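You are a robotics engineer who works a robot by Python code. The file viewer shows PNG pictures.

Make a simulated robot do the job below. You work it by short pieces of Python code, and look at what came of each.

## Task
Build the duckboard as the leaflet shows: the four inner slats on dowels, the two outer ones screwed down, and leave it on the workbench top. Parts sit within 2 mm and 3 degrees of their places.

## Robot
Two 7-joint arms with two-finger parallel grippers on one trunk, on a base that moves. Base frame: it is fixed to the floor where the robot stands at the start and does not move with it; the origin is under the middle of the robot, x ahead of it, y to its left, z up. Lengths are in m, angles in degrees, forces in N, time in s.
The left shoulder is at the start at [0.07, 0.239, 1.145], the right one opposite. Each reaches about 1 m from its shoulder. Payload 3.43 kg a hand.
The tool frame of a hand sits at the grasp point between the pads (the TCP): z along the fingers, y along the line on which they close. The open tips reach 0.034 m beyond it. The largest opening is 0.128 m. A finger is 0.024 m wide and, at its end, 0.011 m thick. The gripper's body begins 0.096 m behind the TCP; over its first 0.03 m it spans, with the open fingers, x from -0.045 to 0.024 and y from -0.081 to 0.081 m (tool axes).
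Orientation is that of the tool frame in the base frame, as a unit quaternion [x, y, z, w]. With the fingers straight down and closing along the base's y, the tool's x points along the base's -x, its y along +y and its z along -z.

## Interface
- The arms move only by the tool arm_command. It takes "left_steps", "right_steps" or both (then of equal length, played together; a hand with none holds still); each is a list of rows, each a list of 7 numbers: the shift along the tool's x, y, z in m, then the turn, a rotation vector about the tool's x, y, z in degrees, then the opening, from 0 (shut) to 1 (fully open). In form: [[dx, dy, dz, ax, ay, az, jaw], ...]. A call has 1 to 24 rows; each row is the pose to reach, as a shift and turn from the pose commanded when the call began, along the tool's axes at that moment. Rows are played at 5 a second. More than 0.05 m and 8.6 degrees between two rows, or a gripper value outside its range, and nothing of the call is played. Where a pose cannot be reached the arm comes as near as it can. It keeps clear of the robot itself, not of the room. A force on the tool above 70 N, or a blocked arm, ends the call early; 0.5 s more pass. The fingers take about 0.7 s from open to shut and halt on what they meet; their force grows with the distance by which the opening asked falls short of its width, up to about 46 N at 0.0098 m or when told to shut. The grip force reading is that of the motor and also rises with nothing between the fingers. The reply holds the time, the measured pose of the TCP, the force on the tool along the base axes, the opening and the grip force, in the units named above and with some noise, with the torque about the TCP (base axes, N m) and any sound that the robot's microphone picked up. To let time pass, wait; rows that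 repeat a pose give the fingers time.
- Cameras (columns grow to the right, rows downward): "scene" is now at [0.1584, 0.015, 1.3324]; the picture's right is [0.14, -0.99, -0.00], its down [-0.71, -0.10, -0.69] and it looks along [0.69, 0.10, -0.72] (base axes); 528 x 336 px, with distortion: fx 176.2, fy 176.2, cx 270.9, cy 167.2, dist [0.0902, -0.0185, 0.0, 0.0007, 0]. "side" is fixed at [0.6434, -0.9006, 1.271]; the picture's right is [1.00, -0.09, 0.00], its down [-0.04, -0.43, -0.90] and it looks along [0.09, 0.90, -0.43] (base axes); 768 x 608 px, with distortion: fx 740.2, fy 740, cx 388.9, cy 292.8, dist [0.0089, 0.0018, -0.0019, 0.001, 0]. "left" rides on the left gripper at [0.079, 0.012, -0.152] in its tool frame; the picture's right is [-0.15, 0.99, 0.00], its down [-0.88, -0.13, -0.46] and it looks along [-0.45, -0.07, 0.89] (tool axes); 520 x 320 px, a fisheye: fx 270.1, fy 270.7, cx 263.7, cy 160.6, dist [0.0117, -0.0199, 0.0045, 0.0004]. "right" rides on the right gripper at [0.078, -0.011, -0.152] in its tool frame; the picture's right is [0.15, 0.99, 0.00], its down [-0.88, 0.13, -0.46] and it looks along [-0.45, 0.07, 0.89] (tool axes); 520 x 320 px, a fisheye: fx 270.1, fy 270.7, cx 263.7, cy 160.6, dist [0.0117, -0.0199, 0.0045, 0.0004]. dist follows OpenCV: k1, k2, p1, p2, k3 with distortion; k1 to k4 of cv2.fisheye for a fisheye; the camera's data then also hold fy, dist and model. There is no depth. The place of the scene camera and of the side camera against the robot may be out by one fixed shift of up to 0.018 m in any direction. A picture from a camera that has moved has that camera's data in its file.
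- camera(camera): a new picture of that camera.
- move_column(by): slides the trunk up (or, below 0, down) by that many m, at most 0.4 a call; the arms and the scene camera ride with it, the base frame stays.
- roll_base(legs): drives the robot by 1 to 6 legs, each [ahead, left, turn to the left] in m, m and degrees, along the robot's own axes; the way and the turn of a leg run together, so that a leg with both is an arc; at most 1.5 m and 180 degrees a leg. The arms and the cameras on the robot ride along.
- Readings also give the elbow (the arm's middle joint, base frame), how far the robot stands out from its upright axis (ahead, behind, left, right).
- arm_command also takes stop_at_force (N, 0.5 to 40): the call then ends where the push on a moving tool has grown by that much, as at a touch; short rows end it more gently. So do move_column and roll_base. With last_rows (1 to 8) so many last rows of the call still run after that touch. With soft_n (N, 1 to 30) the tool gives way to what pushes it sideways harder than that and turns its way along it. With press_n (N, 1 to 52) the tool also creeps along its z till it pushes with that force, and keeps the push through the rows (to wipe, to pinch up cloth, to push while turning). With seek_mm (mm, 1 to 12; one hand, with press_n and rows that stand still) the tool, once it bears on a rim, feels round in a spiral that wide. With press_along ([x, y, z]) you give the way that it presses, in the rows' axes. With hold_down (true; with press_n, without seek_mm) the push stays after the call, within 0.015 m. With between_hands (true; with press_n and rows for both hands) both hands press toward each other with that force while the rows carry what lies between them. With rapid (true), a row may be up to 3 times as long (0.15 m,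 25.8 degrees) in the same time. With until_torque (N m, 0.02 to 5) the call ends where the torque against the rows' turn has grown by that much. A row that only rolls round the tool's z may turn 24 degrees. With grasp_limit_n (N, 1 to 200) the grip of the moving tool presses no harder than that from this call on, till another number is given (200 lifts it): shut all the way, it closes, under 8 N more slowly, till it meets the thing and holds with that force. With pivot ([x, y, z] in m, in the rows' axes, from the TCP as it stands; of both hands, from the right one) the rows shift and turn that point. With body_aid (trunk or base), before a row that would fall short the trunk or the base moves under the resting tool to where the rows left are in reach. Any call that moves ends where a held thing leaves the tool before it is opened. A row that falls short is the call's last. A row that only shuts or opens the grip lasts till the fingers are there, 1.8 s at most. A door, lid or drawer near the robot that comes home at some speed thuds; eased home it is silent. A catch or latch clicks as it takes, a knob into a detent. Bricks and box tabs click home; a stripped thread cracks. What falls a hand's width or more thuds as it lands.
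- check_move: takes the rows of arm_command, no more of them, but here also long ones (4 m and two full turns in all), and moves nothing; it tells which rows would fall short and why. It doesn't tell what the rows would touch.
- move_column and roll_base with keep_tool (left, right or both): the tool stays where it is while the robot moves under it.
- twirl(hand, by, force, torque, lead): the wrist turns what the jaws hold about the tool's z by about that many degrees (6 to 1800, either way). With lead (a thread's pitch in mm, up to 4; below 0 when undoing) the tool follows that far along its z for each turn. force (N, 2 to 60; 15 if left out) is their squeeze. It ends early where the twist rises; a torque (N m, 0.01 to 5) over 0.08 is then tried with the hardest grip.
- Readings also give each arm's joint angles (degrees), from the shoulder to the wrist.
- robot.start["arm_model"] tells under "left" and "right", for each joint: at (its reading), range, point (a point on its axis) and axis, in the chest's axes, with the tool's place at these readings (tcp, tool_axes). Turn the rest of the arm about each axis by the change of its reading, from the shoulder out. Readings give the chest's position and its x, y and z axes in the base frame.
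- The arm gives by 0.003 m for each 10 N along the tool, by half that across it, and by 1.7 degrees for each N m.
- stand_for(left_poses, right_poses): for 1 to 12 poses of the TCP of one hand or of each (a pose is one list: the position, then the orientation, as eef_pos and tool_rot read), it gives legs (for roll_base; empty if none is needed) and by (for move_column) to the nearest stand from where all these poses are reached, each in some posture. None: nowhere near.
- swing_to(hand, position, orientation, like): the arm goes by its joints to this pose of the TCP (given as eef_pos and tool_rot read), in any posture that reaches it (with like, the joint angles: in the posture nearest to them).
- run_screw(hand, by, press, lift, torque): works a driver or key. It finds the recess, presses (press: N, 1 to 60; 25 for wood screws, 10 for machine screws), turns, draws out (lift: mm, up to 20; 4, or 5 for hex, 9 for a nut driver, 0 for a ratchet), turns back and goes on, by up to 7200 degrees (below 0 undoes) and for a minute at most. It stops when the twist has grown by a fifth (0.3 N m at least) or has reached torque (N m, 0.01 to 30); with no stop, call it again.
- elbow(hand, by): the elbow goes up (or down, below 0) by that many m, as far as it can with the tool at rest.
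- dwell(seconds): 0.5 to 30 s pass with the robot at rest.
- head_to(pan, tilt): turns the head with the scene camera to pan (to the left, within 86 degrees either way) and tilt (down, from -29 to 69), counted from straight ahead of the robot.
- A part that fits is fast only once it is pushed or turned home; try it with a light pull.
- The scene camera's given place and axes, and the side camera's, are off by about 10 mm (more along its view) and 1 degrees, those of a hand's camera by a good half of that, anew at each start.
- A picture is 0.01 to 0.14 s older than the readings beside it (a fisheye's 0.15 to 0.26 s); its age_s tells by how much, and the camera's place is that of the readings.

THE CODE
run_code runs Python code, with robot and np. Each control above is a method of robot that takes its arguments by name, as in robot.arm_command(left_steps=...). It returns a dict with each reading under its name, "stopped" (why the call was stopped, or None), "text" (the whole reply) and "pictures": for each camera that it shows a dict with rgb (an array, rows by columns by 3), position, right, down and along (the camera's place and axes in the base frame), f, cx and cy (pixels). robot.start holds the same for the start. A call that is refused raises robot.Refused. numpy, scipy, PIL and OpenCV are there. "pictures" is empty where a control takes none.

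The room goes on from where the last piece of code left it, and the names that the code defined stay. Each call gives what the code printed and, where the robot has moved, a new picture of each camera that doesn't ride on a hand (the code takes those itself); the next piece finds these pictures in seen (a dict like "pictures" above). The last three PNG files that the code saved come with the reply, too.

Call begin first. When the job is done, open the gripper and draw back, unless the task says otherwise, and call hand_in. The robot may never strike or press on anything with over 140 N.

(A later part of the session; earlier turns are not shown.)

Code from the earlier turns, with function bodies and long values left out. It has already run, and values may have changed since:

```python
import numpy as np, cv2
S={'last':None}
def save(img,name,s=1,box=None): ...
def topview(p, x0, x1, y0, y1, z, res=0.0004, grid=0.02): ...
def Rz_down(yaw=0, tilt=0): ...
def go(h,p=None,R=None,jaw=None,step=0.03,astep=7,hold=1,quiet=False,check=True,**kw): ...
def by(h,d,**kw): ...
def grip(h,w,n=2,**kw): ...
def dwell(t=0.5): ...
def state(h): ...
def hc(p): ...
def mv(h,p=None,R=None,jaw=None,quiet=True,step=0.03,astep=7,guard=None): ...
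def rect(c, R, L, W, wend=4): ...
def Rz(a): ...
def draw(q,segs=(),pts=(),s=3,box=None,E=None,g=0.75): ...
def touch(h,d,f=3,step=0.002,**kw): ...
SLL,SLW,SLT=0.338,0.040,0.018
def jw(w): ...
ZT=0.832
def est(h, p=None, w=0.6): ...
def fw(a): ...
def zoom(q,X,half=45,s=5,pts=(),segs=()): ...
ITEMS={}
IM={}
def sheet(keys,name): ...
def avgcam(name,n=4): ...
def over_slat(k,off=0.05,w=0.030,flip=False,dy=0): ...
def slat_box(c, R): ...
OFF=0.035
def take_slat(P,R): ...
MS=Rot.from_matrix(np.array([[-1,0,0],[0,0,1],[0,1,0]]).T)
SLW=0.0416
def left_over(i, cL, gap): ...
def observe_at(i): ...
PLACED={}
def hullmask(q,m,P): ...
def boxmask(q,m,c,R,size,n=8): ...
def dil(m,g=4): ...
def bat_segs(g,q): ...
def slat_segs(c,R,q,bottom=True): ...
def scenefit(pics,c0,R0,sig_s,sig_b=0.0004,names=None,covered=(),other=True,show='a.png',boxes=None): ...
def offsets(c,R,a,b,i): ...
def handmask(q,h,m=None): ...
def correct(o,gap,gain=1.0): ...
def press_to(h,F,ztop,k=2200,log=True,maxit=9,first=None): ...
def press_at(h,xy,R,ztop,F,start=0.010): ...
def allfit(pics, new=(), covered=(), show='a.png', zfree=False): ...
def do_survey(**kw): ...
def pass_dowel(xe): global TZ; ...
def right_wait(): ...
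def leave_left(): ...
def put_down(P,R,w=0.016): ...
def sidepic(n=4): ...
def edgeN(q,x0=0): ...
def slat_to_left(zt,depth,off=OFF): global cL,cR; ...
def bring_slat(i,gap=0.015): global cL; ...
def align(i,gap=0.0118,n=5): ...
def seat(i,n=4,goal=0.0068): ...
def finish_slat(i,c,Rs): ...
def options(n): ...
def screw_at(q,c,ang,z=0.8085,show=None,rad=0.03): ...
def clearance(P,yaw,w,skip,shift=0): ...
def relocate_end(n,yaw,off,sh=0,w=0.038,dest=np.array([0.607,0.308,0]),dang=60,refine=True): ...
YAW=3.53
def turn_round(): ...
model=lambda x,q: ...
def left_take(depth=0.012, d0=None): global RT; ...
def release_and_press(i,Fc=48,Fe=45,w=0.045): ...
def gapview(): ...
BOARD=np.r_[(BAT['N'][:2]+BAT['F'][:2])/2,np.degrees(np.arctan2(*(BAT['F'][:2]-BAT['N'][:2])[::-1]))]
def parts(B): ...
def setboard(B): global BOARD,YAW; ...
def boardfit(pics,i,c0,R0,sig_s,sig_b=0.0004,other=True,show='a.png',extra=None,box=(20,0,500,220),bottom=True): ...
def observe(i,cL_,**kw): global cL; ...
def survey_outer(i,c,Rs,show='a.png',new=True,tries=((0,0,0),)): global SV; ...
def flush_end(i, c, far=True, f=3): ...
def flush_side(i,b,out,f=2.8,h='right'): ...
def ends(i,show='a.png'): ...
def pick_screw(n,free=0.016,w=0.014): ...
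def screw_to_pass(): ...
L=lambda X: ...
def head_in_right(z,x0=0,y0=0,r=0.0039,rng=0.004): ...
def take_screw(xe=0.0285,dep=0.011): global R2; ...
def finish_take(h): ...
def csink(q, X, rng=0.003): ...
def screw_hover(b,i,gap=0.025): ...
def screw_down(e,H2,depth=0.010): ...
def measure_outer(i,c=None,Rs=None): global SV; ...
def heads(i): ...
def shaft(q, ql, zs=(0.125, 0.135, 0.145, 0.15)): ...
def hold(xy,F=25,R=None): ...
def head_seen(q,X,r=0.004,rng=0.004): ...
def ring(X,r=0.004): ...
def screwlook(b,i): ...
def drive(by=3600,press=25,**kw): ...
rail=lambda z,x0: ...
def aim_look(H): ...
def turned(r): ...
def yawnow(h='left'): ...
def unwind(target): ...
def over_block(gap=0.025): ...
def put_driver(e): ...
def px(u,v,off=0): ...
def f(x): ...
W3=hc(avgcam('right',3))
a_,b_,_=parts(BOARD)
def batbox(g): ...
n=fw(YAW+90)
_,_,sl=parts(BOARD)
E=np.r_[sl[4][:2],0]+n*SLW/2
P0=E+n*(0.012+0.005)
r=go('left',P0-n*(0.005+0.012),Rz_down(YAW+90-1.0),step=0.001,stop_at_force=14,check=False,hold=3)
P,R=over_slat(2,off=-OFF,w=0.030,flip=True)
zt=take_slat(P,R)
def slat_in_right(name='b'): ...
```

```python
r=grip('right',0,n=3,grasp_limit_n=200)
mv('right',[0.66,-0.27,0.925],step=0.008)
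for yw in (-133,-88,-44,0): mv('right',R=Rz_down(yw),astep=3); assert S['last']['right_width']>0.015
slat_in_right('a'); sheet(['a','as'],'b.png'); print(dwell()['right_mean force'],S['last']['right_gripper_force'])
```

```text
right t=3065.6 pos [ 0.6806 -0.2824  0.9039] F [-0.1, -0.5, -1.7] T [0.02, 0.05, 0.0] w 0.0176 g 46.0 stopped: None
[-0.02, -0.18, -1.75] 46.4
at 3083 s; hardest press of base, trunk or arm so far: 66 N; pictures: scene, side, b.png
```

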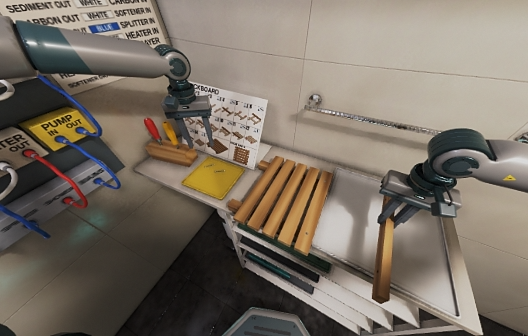

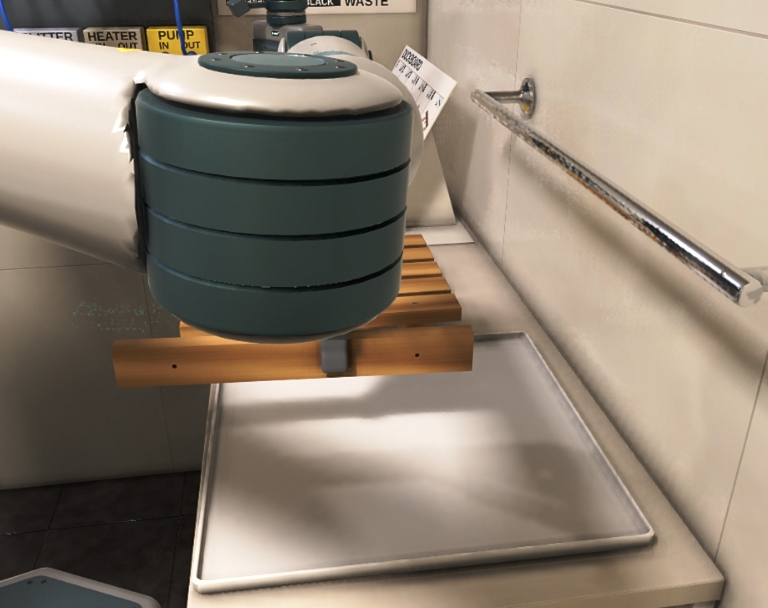

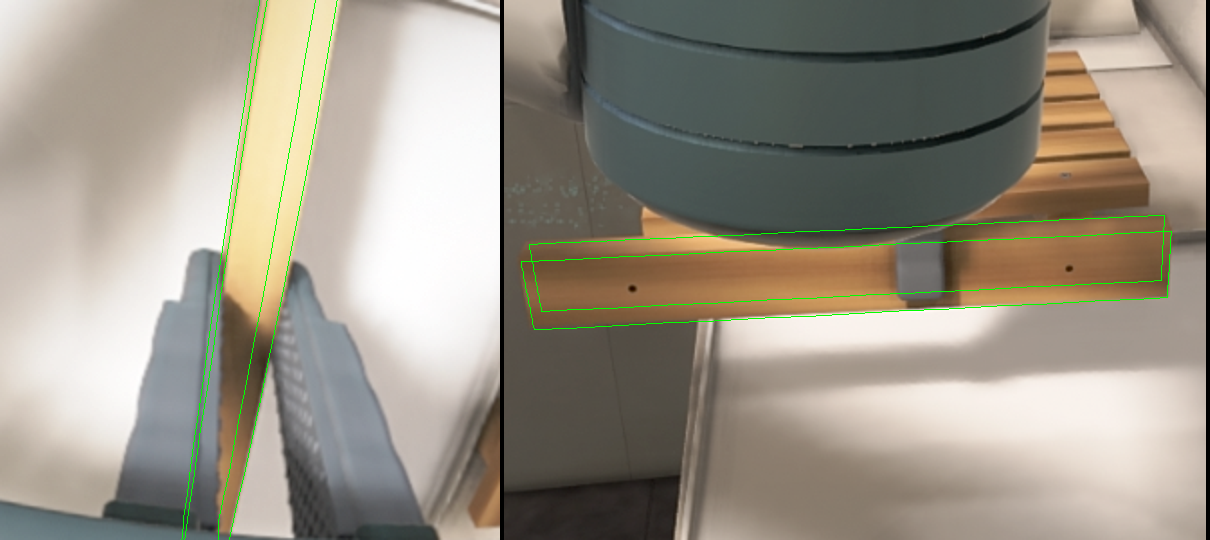

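```python
cL=slat_to_left(zt,0.0068)
bring_slat(5); o,c,Rs,a,b=observe(5,cL)
```

```text
[(61, array([-0.0019, -0.2422,  0.0416])), (61, array([-0.0019, -0.2437,  0.0416])), (29, array([ 0.0057, -5.5433,  0.0417]))]
in left: y 0.49 mm yaw -0.25 width 41.60
left t=3105.5 pos [ 0.6667 -0.1056  0.9206] F [-1.6, 1.3, 0.0] T [0.21, 0.06, 0.1] w 0.0411 g 46.4 stopped: None
right [1.5, -0.3, -0.6] [-0.14, -0.05, -0.12]
centre in left [0.0008 0.     0.0369]
right t=3108.3 pos [ 0.6996 -0.1483  0.9127] F [-0.6, -0.2, 0.4] T [-0.02, 0.0, 0.02] w 0.0337 g 0.1 stopped: None
right t=3110.8 pos [ 0.7005 -0.1832  0.9484] F [0.4, -1.7, -0.1] T [0.03, -0.02, -0.04] w 0.0337 g 0.0 stopped: None
0.0411 [-0.13, 0.19, -0.29]
left elbow [0.4065, 0.3933, 1.2817] q [105.0, 27.2, -121.9, 102.5, 98.6, -63.1, 50.9] chest [0.1396, -0.1559, 1.1938] base [0.1345, -0.1576, 21.5]
fit: pts [(156, 0, 302, 0), (36, 0, 237, 0)] med 0.35 board [0.6437 0.056  3.0535]
centre in left [ 0.0016 -0.      0.035 ]
batten hole minus slat hole, mm: near [ -1.11  -0.45 -16.66] far [ -1.13  -0.04 -16.21] roll -0.01
at 3131 s; hardest press of base, trunk or arm so far: 66 N; pictures: scene, side, b.png, a.png
```

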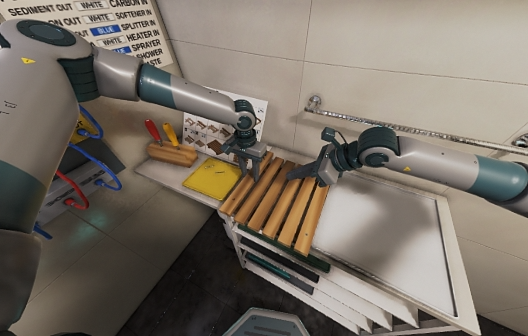

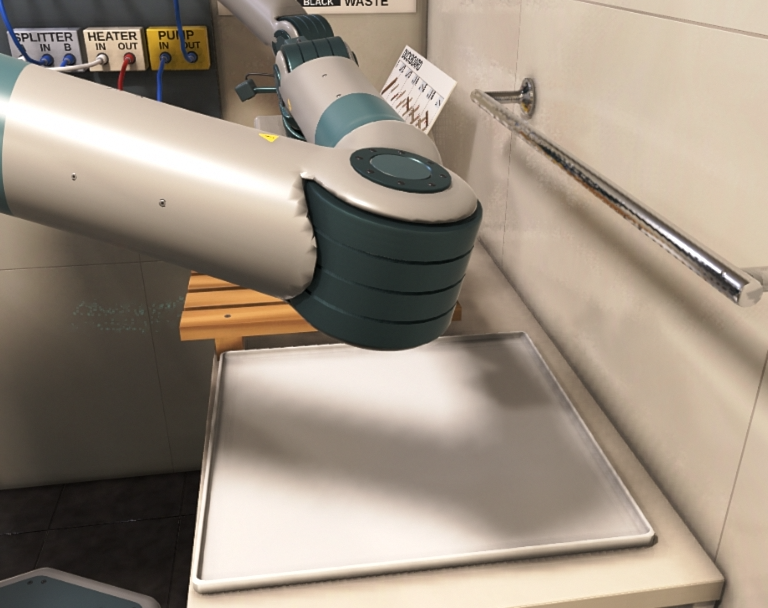

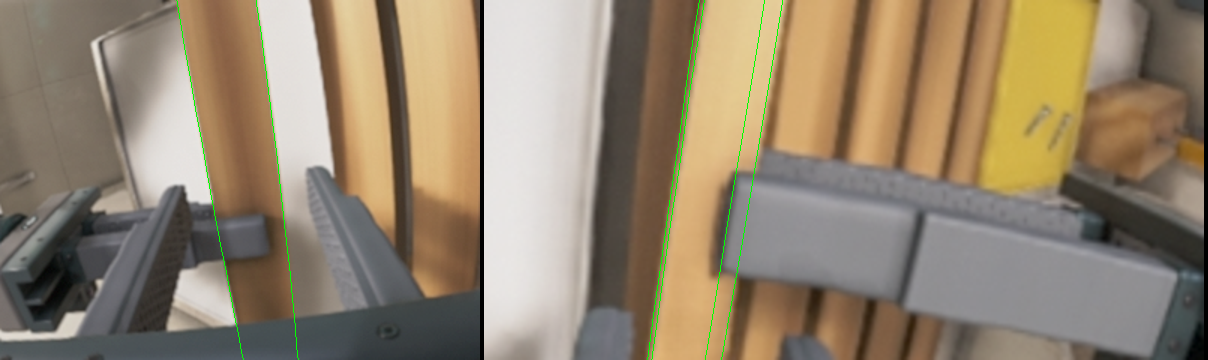

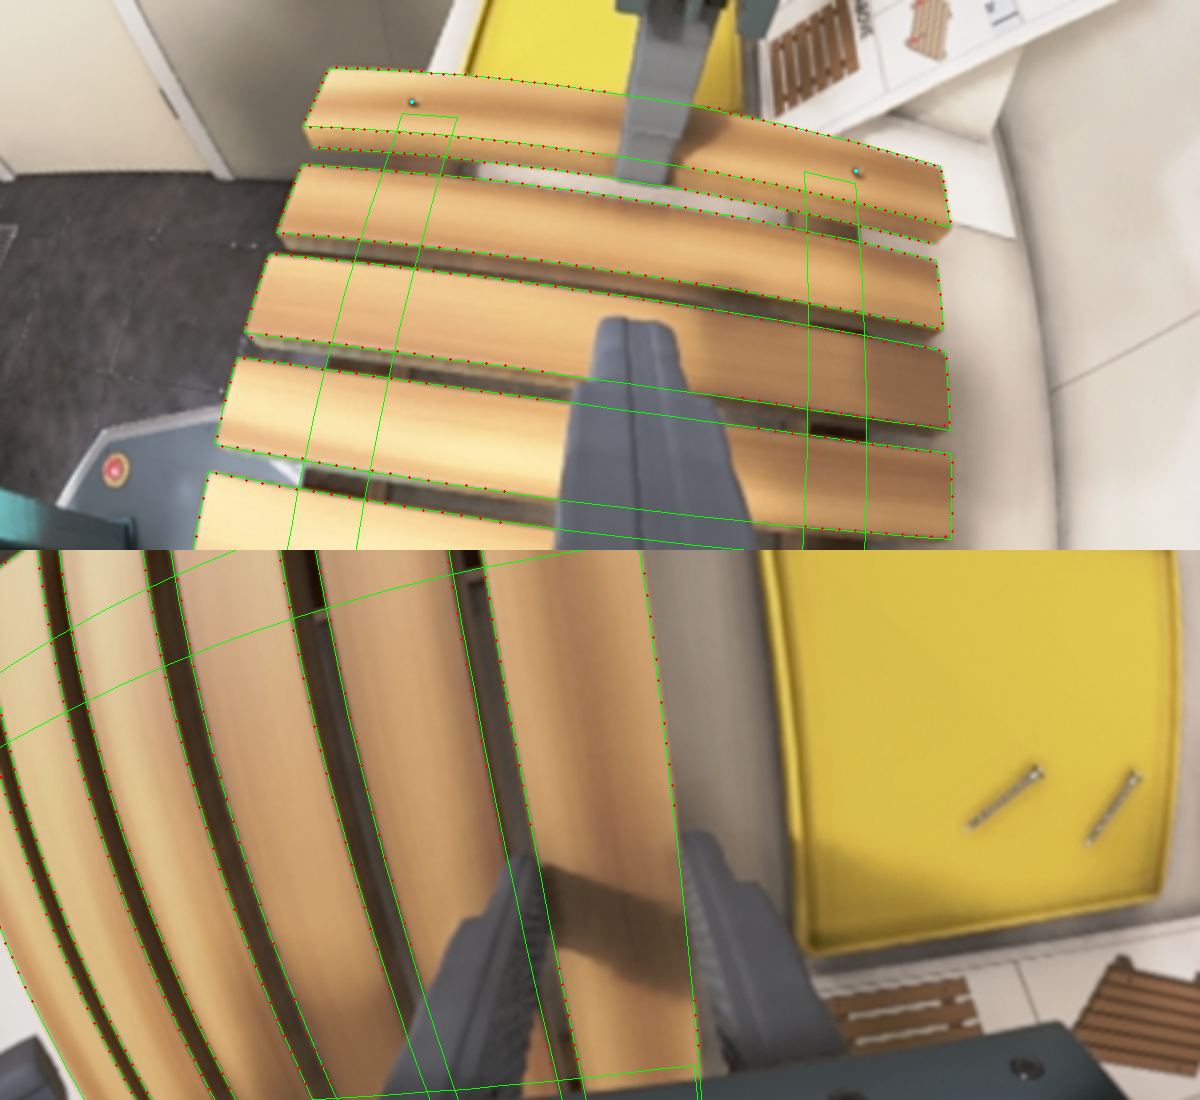

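```python
correct(o,0.0105,gain=0.8); o,c,Rs,a,b=observe(5,cL)
if np.abs(o[:,1]).max()>0.0007 or abs(o[:,0].mean())>0.0008:
    correct(o,0.0095,gain=0.6); o,c,Rs,a,b=observe(5,cL)
m=o.mean(0)
r=touch('left',[m[0]*0.5,m[1]*0.5,m[2]+0.0022],f=3,step=0.001); print(r['stopped'] is not None, dwell()['left_mean force'], S['last']['left_wrist_torque'])
o,c,Rs,a,b=observe(5,cL)
```

```text
correct [ -1.12  -0.25 -16.44] yaw 0.10 pitch 0.11
fit: pts [(158, 0, 298, 0), (37, 0, 228, 0)] med 0.35 board [0.6439 0.0562 3.0678]
centre in left [ 0.0021 -0.      0.035 ]
batten hole minus slat hole, mm: near [  0.42  -0.95 -10.66] far [  0.39  -0.3  -10.19] roll 0.14
correct [  0.41  -0.62 -10.42] yaw 0.16 pitch 0.12
fit: pts [(157, 0, 297, 0), (36, 0, 229, 0)] med 0.36 board [0.6438 0.0561 3.0516]
centre in left [0.0018 0.     0.0349]
batten hole minus slat hole, mm: near [-0.09 -0.08 -9.88] far [-0.12  0.48 -9.27] roll 0.24
  >> stopped in row 7 (left hand): force
True [-0.3, -0.35, -2.27] [0.02, -0.01, 0.04]
fit: pts [(154, 0, 261, 0), (36, 0, 225, 0)] med 0.42 board [0.6438 0.0562 3.0572]
centre in left [0.0016 0.     0.035 ]
batten hole minus slat hole, mm: near [-0.25  0.06 -5.96] far [-0.29  0.67 -5.23] roll 0.11
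at 3138 s; hardest press of base, trunk or arm so far: 66 N; pictures: scene, side, a.png
```

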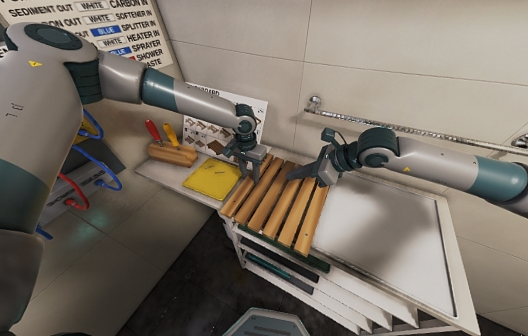

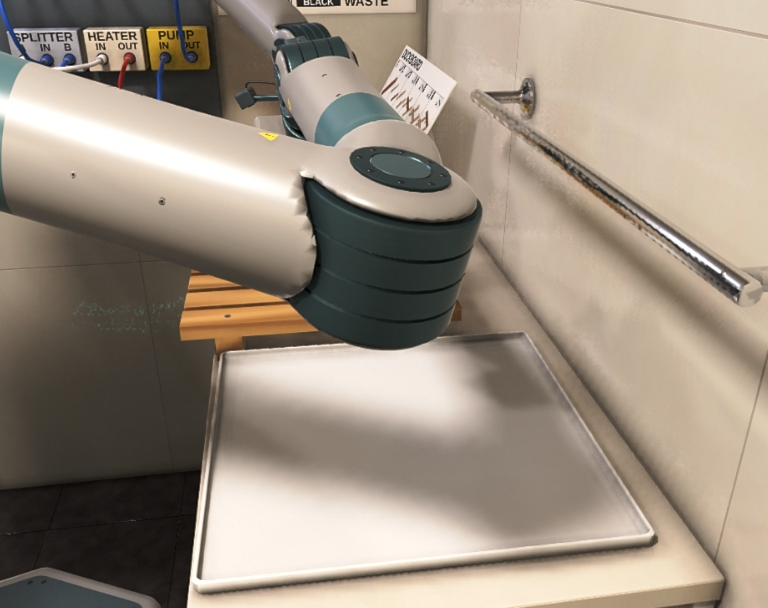

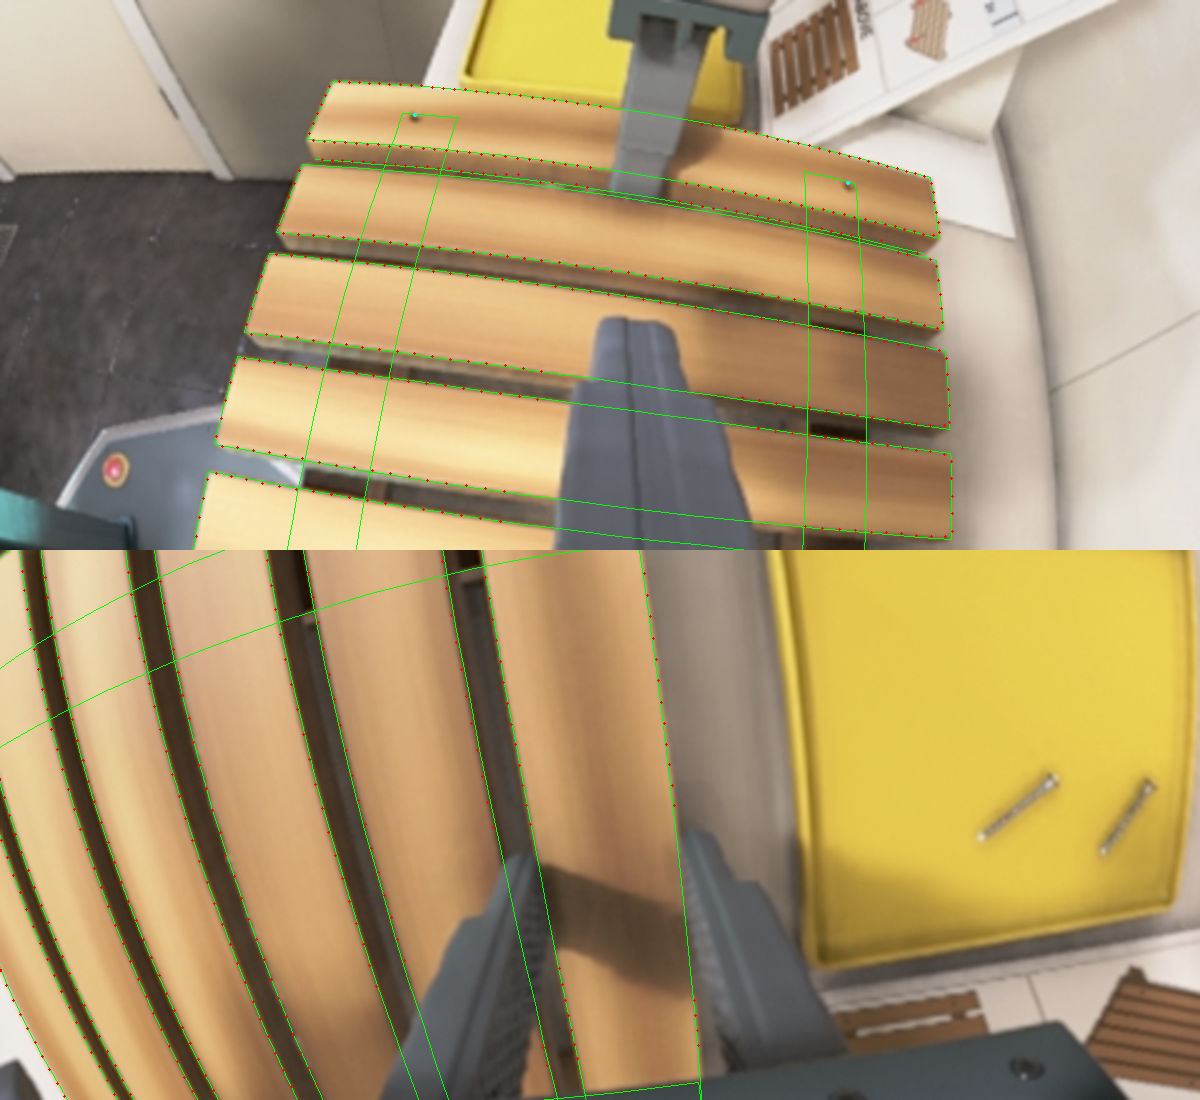

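```python
r=touch('left',[-0.0001,0.0005,-0.004],f=4,step=0.001); print(r['stopped'] is not None, dwell()['left_mean force'], S['last']['left_wrist_torque'])
o,c,Rs,a,b=observe(5,cL)
```

```text
False [-0.13, -0.02, -1.66] [-0.01, 0.01, 0.01]
fit: pts [(157, 0, 261, 0), (36, 0, 220, 0)] med 0.38 board [0.6437 0.0562 3.0489]
centre in left [0.0015 0.     0.0346]
batten hole minus slat hole, mm: near [-0.71 -0.14 -1.6 ] far [-0.74  0.43 -1.31] roll -0.00
at 3142 s; hardest press of base, trunk or arm so far: 66 N; pictures: scene, side, a.png
```

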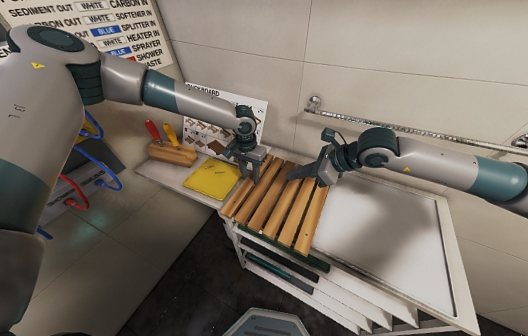

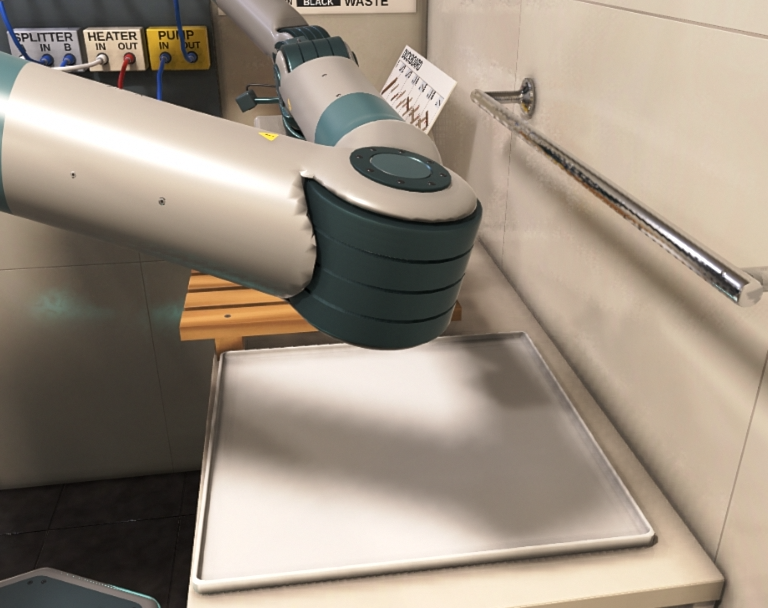

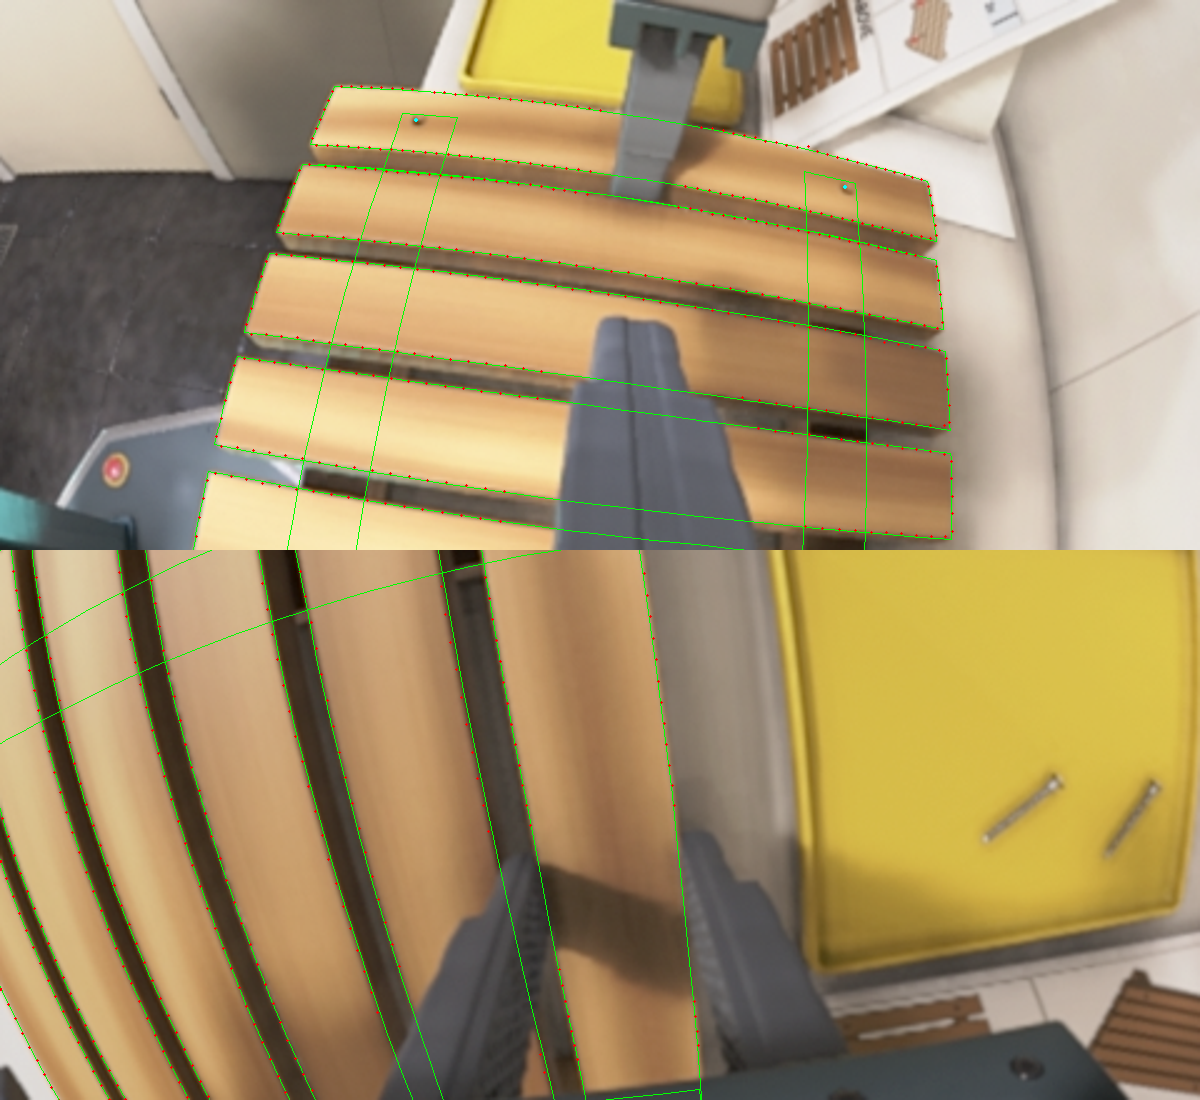

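```python
for k in range(3):
    m=o.mean(0)
    r=by('left',[m[0]*0.7,m[1]*0.5,-0.0009],check=False,quiet=True,hold=3); print(r['left_mean force'],r['left_wrist_torque'])
    o,c,Rs,a,b=observe(5,cL)
    if r['left_mean force'][2]>0: break
```

```text
[-0.14, -0.22, -1.57] [0.03, -0.01, 0.02]
fit: pts [(158, 0, 261, 0), (36, 0, 220, 0)] med 0.36 board [0.6437 0.0563 3.061 ]
centre in left [ 0.0015 -0.      0.0347]
batten hole minus slat hole, mm: near [ 0.39 -0.29 -1.17] far [ 0.36  0.24 -0.84] roll 0.06
[0.1, 0.15, -0.8] [0.06, -0.08, 0.01]
fit: pts [(158, 0, 297, 0), (36, 0, 221, 0)] med 0.38 board [0.6437 0.0563 3.0433]
centre in left [0.0015 0.     0.0346]
batten hole minus slat hole, mm: near [ 0.14 -0.18 -1.22] far [ 0.11  0.45 -1.09] roll 0.20
[-0.38, 0.16, 2.09] [-0.02, 0.21, -0.14]
fit: pts [(158, 0, 296, 0), (36, 0, 221, 0)] med 0.37 board [0.6438 0.0563 3.0359]
centre in left [0.0016 0.     0.0347]
batten hole minus slat hole, mm: near [ 0.16 -0.22 -1.15] far [ 0.12  0.44 -1.13] roll 0.22
at 3147 s; hardest press of base, trunk or arm so far: 66 N; pictures: scene, side, a.png
```

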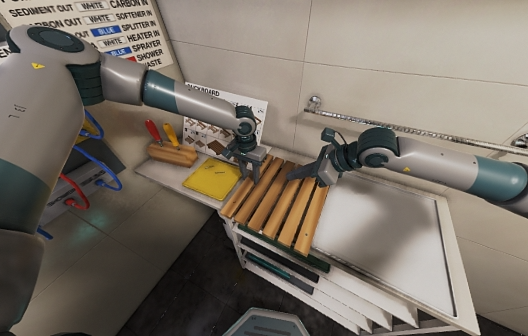

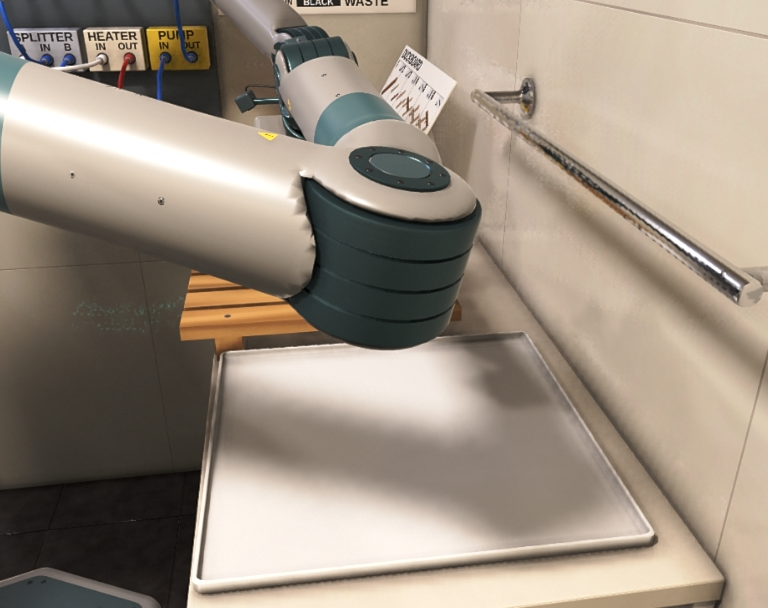

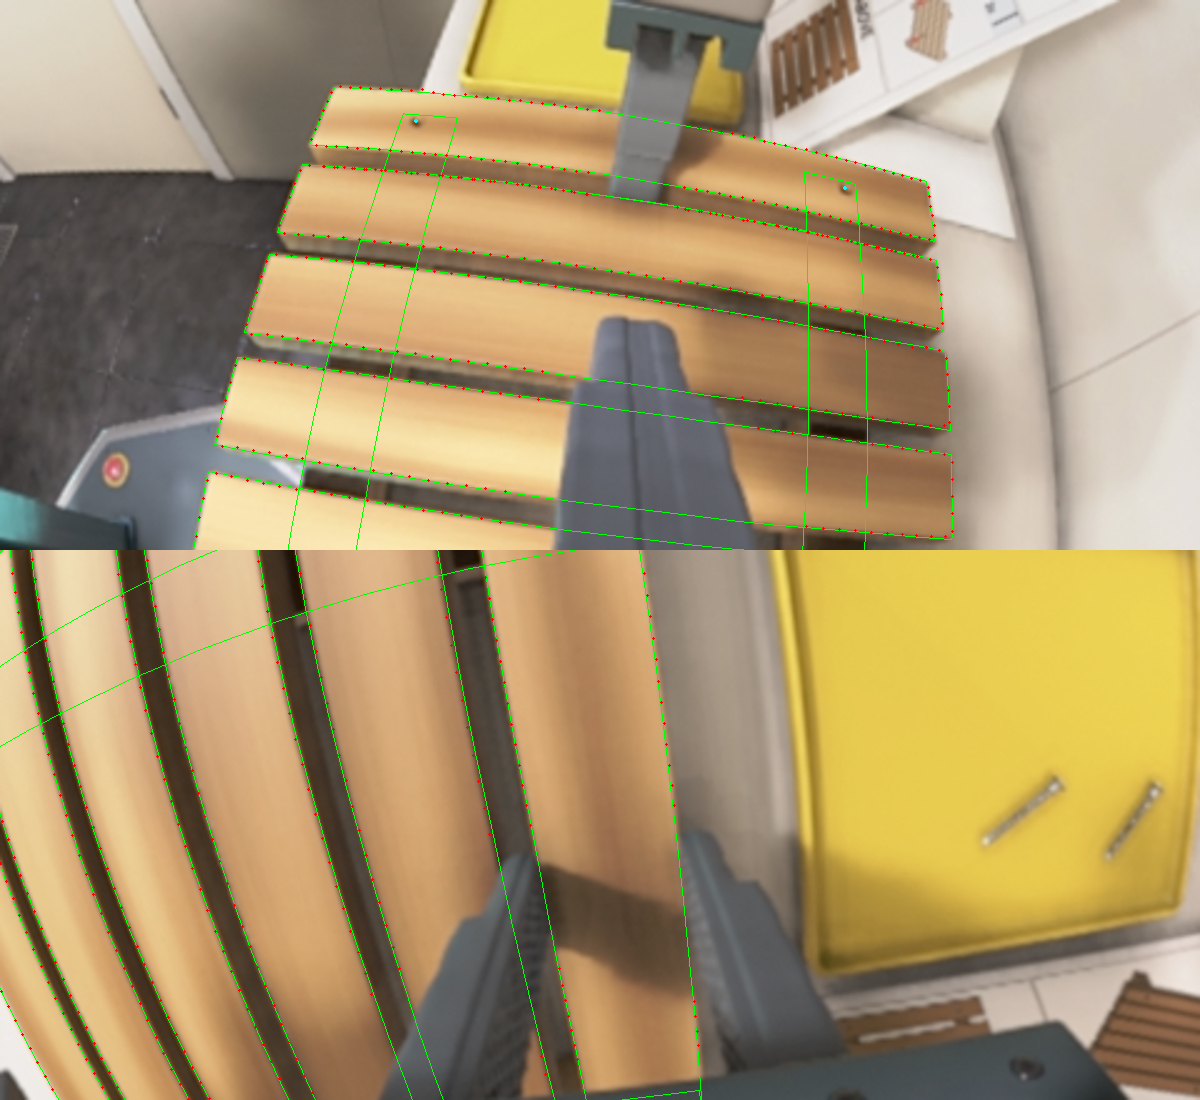

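```python
r=grip('left',0.0455,n=3,quiet=True); print(r['left_width'],r['left_wrist_force'])
r=by('left',[0,0,0.012],check=False,quiet=True,step=0.002); print(r['left_width'],r['left_wrist_force'])
r=by('left',[0,0,0.05],check=False,quiet=True)
mv('left',[0.60,0.42,1.0],Rz_down(40,0))
mv('right',[0.64,0.03,1.0],Rz_down(-86.5,0))
o,c,Rs,cs=measure_outer(5)
```

```text
0.0454 [-0.2, -0.3, 0.3]
0.0454 [0.7, -0.8, -0.2]
fit: pts [(120, 0, 246, 0), (54, 0, 210, 0), (100, 2, 293, 0)] med 0.48 board [0.643  0.0526 2.662 ]
batten hole minus slat hole, mm: near [ 0.27 -3.88 -0.  ] far [ 0.43 -6.8  -0.  ] roll 0.00
far ends [ 0.18 -0.89 -0.9 ]
at 3169 s; hardest press of base, trunk or arm so far: 66 N; pictures: scene, side, a.png
```

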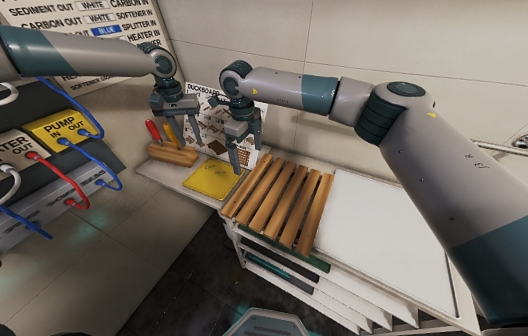

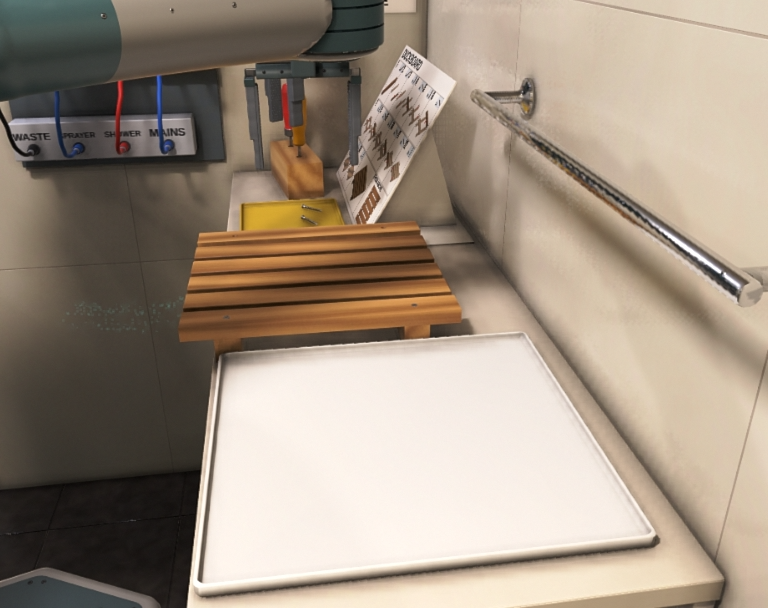

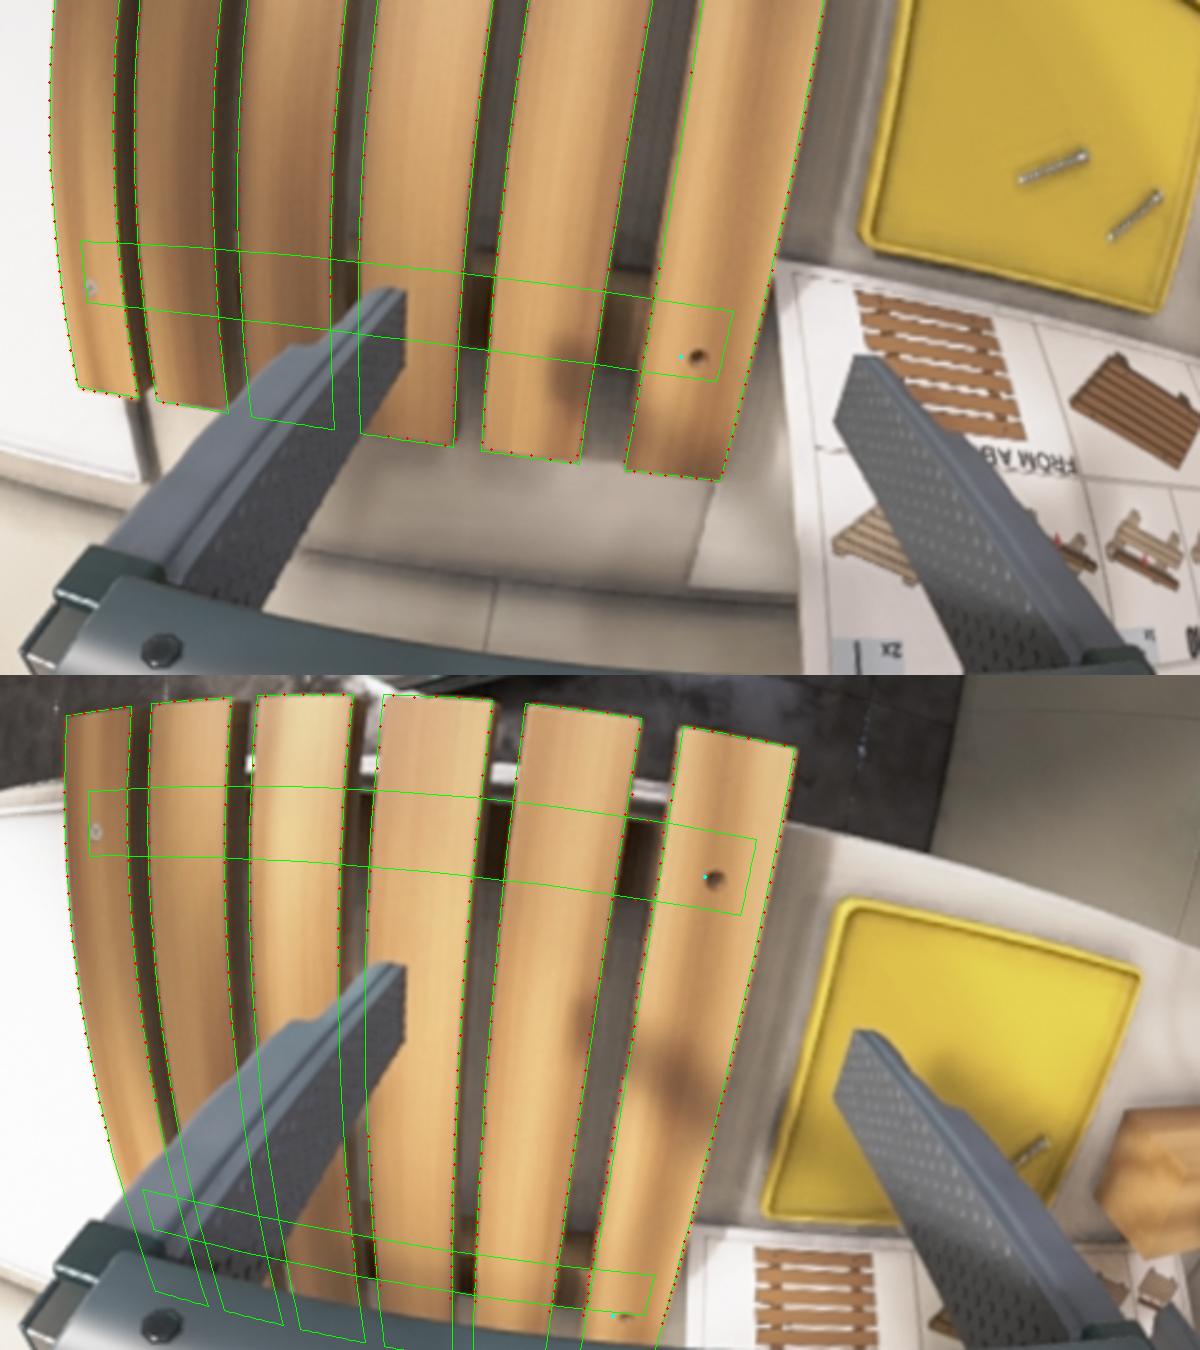

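```python
mv('left',[0.60,0.45,1.06],Rz_down(45,0))
d=fw(YAW); n=fw(YAW+90); _,_,sl=parts(BOARD); E=np.r_[sl[5][:2],0]+n*0.0207
PV=E+d*-0.109   # pivot at the near finger
def edgepose(dyaw,out):
    R=Rz_down(YAW-90+dyaw); P=PV+fw(YAW+dyaw)*0.0695+fw(YAW+90+dyaw)*(0.012+out); P[2]=ZT-0.007+0.034; return P,R
P0,R=edgepose(0.35,0.0095)
mv('right',P0+[0,0,0.07],R,jaw=1.0); mv('right',P0+[0,0,0.032],R); est('right',w=1.0)
r=go('right',P0,R,step=0.004,stop_at_force=3,check=False,quiet=True); assert not r['stopped']
f0=np.array(dwell()['right_mean force'])
r=go('right',edgepose(0.35,0.0015)[0],R,step=0.001,check=False,quiet=True,hold=3); print(np.array(r['right_mean force'])-f0)
for k in range(7):
    if (np.array(r['right_mean force'])-f0)@n>2.2: break
    r=by('right',-n*0.0006,check=False,quiet=True,hold=3); print(np.array(r['right_mean force'])-f0,r['right_wrist_torque'])
def look5(c,Rs):
    p=avgcam('right',4); c0=np.r_[c[:2],ZT+SLT/2]
    c,R,a,b,cs,B=boardfit([p],5,c0,Rz(Rs.as_euler('xyz',degrees=True)[2]),[.001,.002,1e-5,1e-5,1e-5,.01],sig_b=0.0005,other=False,box=(20,0,500,270),bottom=False)
    return offsets(c,R,a,b,5),c,R
o,c,Rs=look5(np.r_[sl[5][:2],0]+n*0.0005,Rz(YAW+0.3))
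```

```text
elbow raised [0.2786, 0.4531, 1.3598]
[0.   0.46 0.31]
[-0.24  0.61  0.29] [0.01, 0.06, -0.02]
[0.12 0.14 0.13] [0.01, 0.02, 0.01]
[-0.01  0.47  0.4 ] [0.0, -0.01, 0.04]
[-0.25 -0.09  0.48] [0.0, -0.01, 0.02]
[ 0.51 -0.33 -0.01] [0.0, 0.05, 0.04]
[-0.41  0.78  0.16] [0.02, 0.01, -0.01]
[0.43 1.29 0.68] [0.03, -0.05, 0.02]
fit: pts [(68, 0, 24, 0)] med 0.25 board [0.643  0.0528 2.6564]
batten hole minus slat hole, mm: near [-0.31  0.13 -0.  ] far [-0.33  0.52 -0.  ] roll -0.00
at 3188 s; hardest press of base, trunk or arm so far: 66 N; pictures: scene, side, a.png
```

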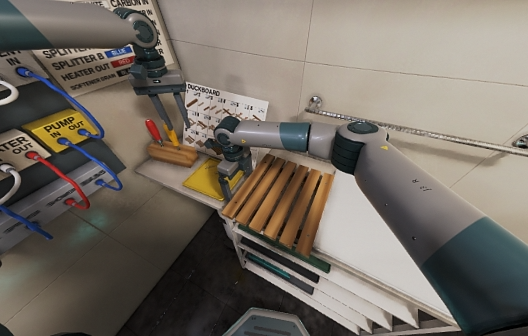

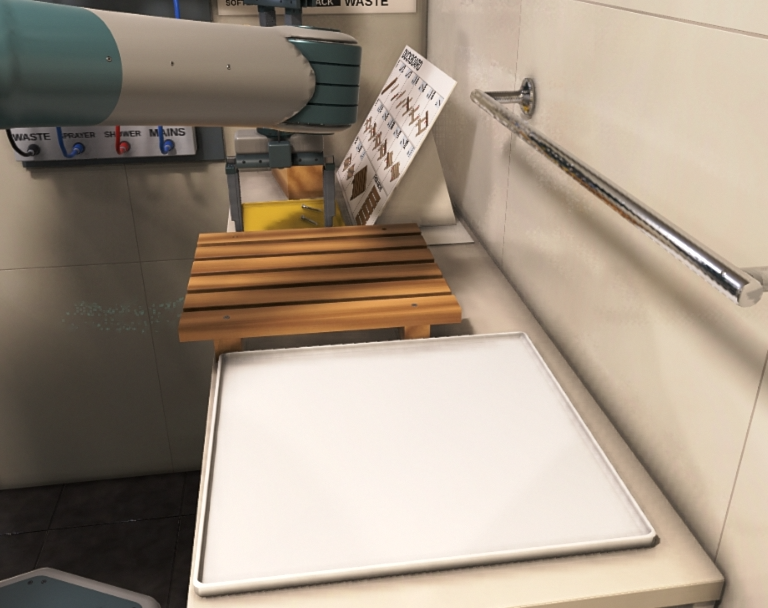

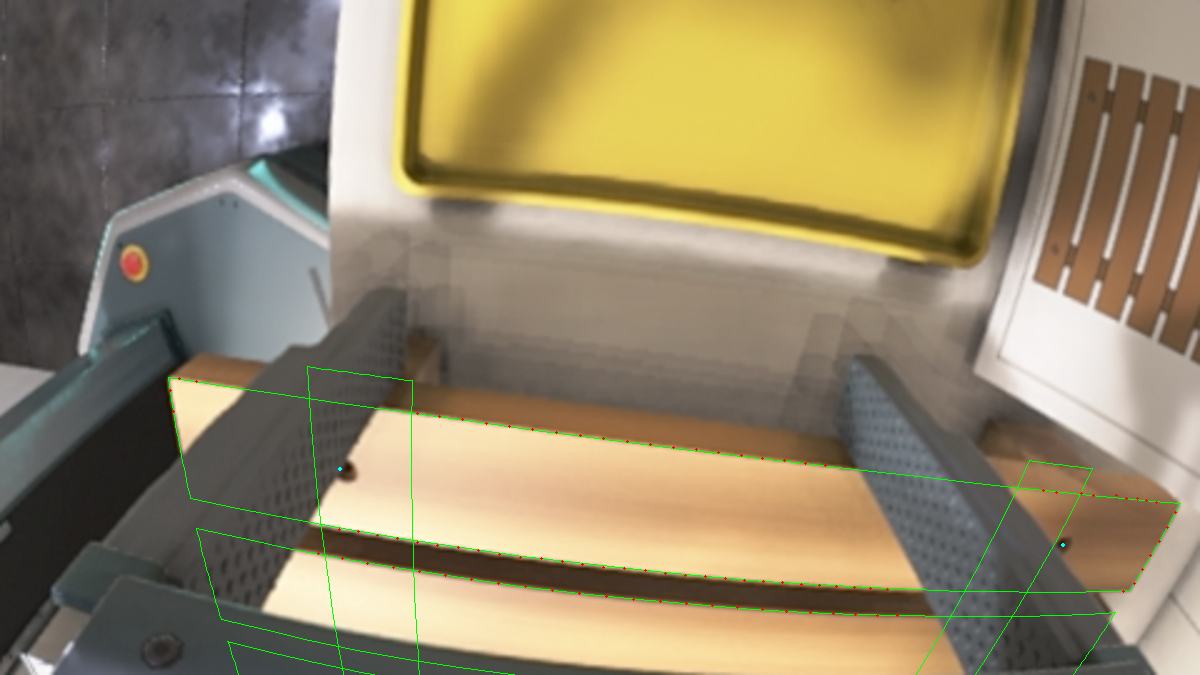

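```python
by('right',n*0.004,check=False,quiet=True,step=0.002); by('right',[0,0,0.07],check=False,quiet=True)
o,c,Rs,cs=measure_outer(5)
```

```text
fit: pts [(114, 0, 246, 0), (65, 1, 213, 0), (100, 0, 294, 0)] med 0.5 board [0.6428 0.0525 2.6721]
batten hole minus slat hole, mm: near [-0.15 -0.11 -0.  ] far [-0.17  0.18 -0.  ] roll 0.00
far ends [ 0.42 -0.89 -0.93]
at 3200 s; hardest press of base, trunk or arm so far: 66 N; pictures: scene, side, a.png
```

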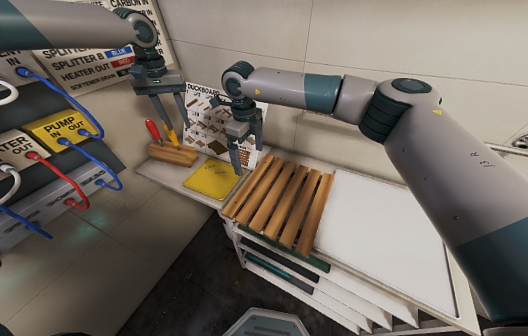

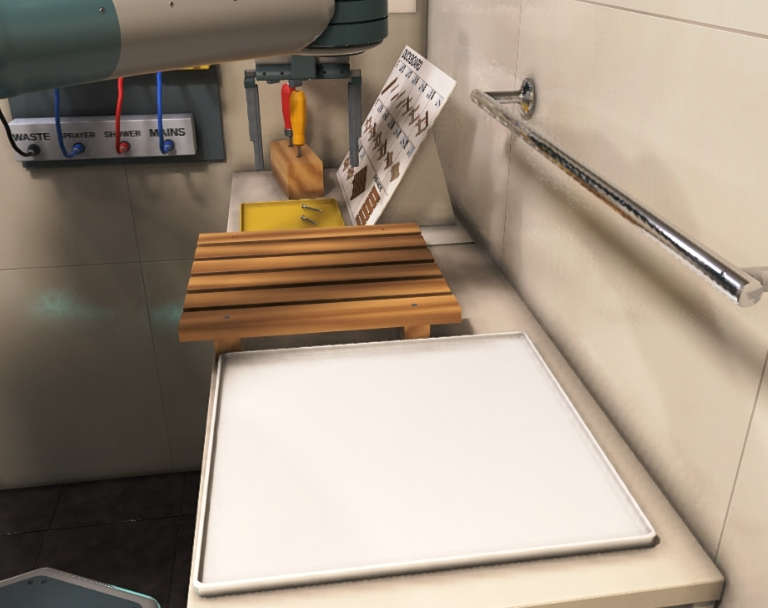

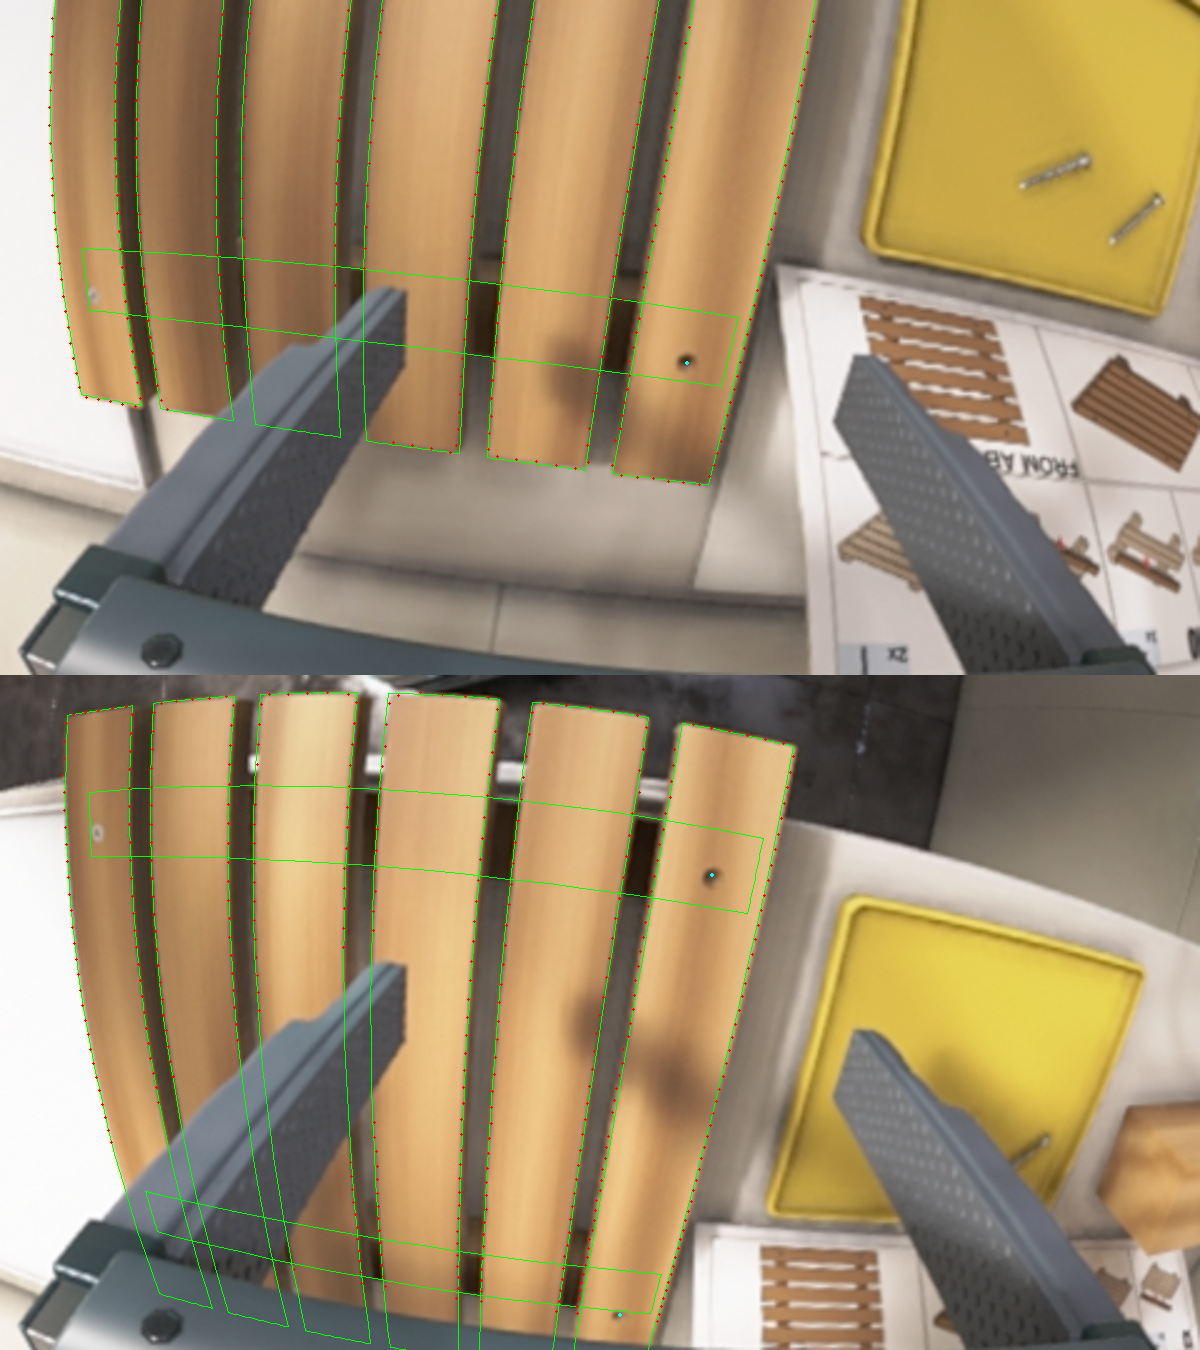

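```python
PLACED[5]=parts(BOARD)[2][5]
mv('right',[0.64,0.0,1.0],Rz_down(0),jaw=jw(0.022)); right_wait()
mv('left',[0.61,0.39,0.98],Rz_down(0))
w=pick_screw('S2'); print(w); assert 0.0015<w<0.0045
del ITEMS['S2']
```

```text
screw [0.6202 0.371 ] [0.6461 0.3374] -52.3401494955666 0.04237637850328633
clear (22.1, 30.3)
  >> stopped in row 6 (left hand): force
floor at 0.8403 True
left t=3220.9 pos [0.6382 0.3495 0.8407] F [0.1, -0.1, 0.1] T [0.01, -0.02, -0.01] w 0.0028 g 28.4 stopped: None
left t=3222.7 pos [0.6382 0.3505 0.8912] F [-0.3, -0.1, -0.1] T [0.02, 0.01, -0.01] w 0.0028 g 28.9 stopped: None
0.0028
at 3223 s; hardest press of base, trunk or arm so far: 66 N; pictures: scene, side, a.png
```

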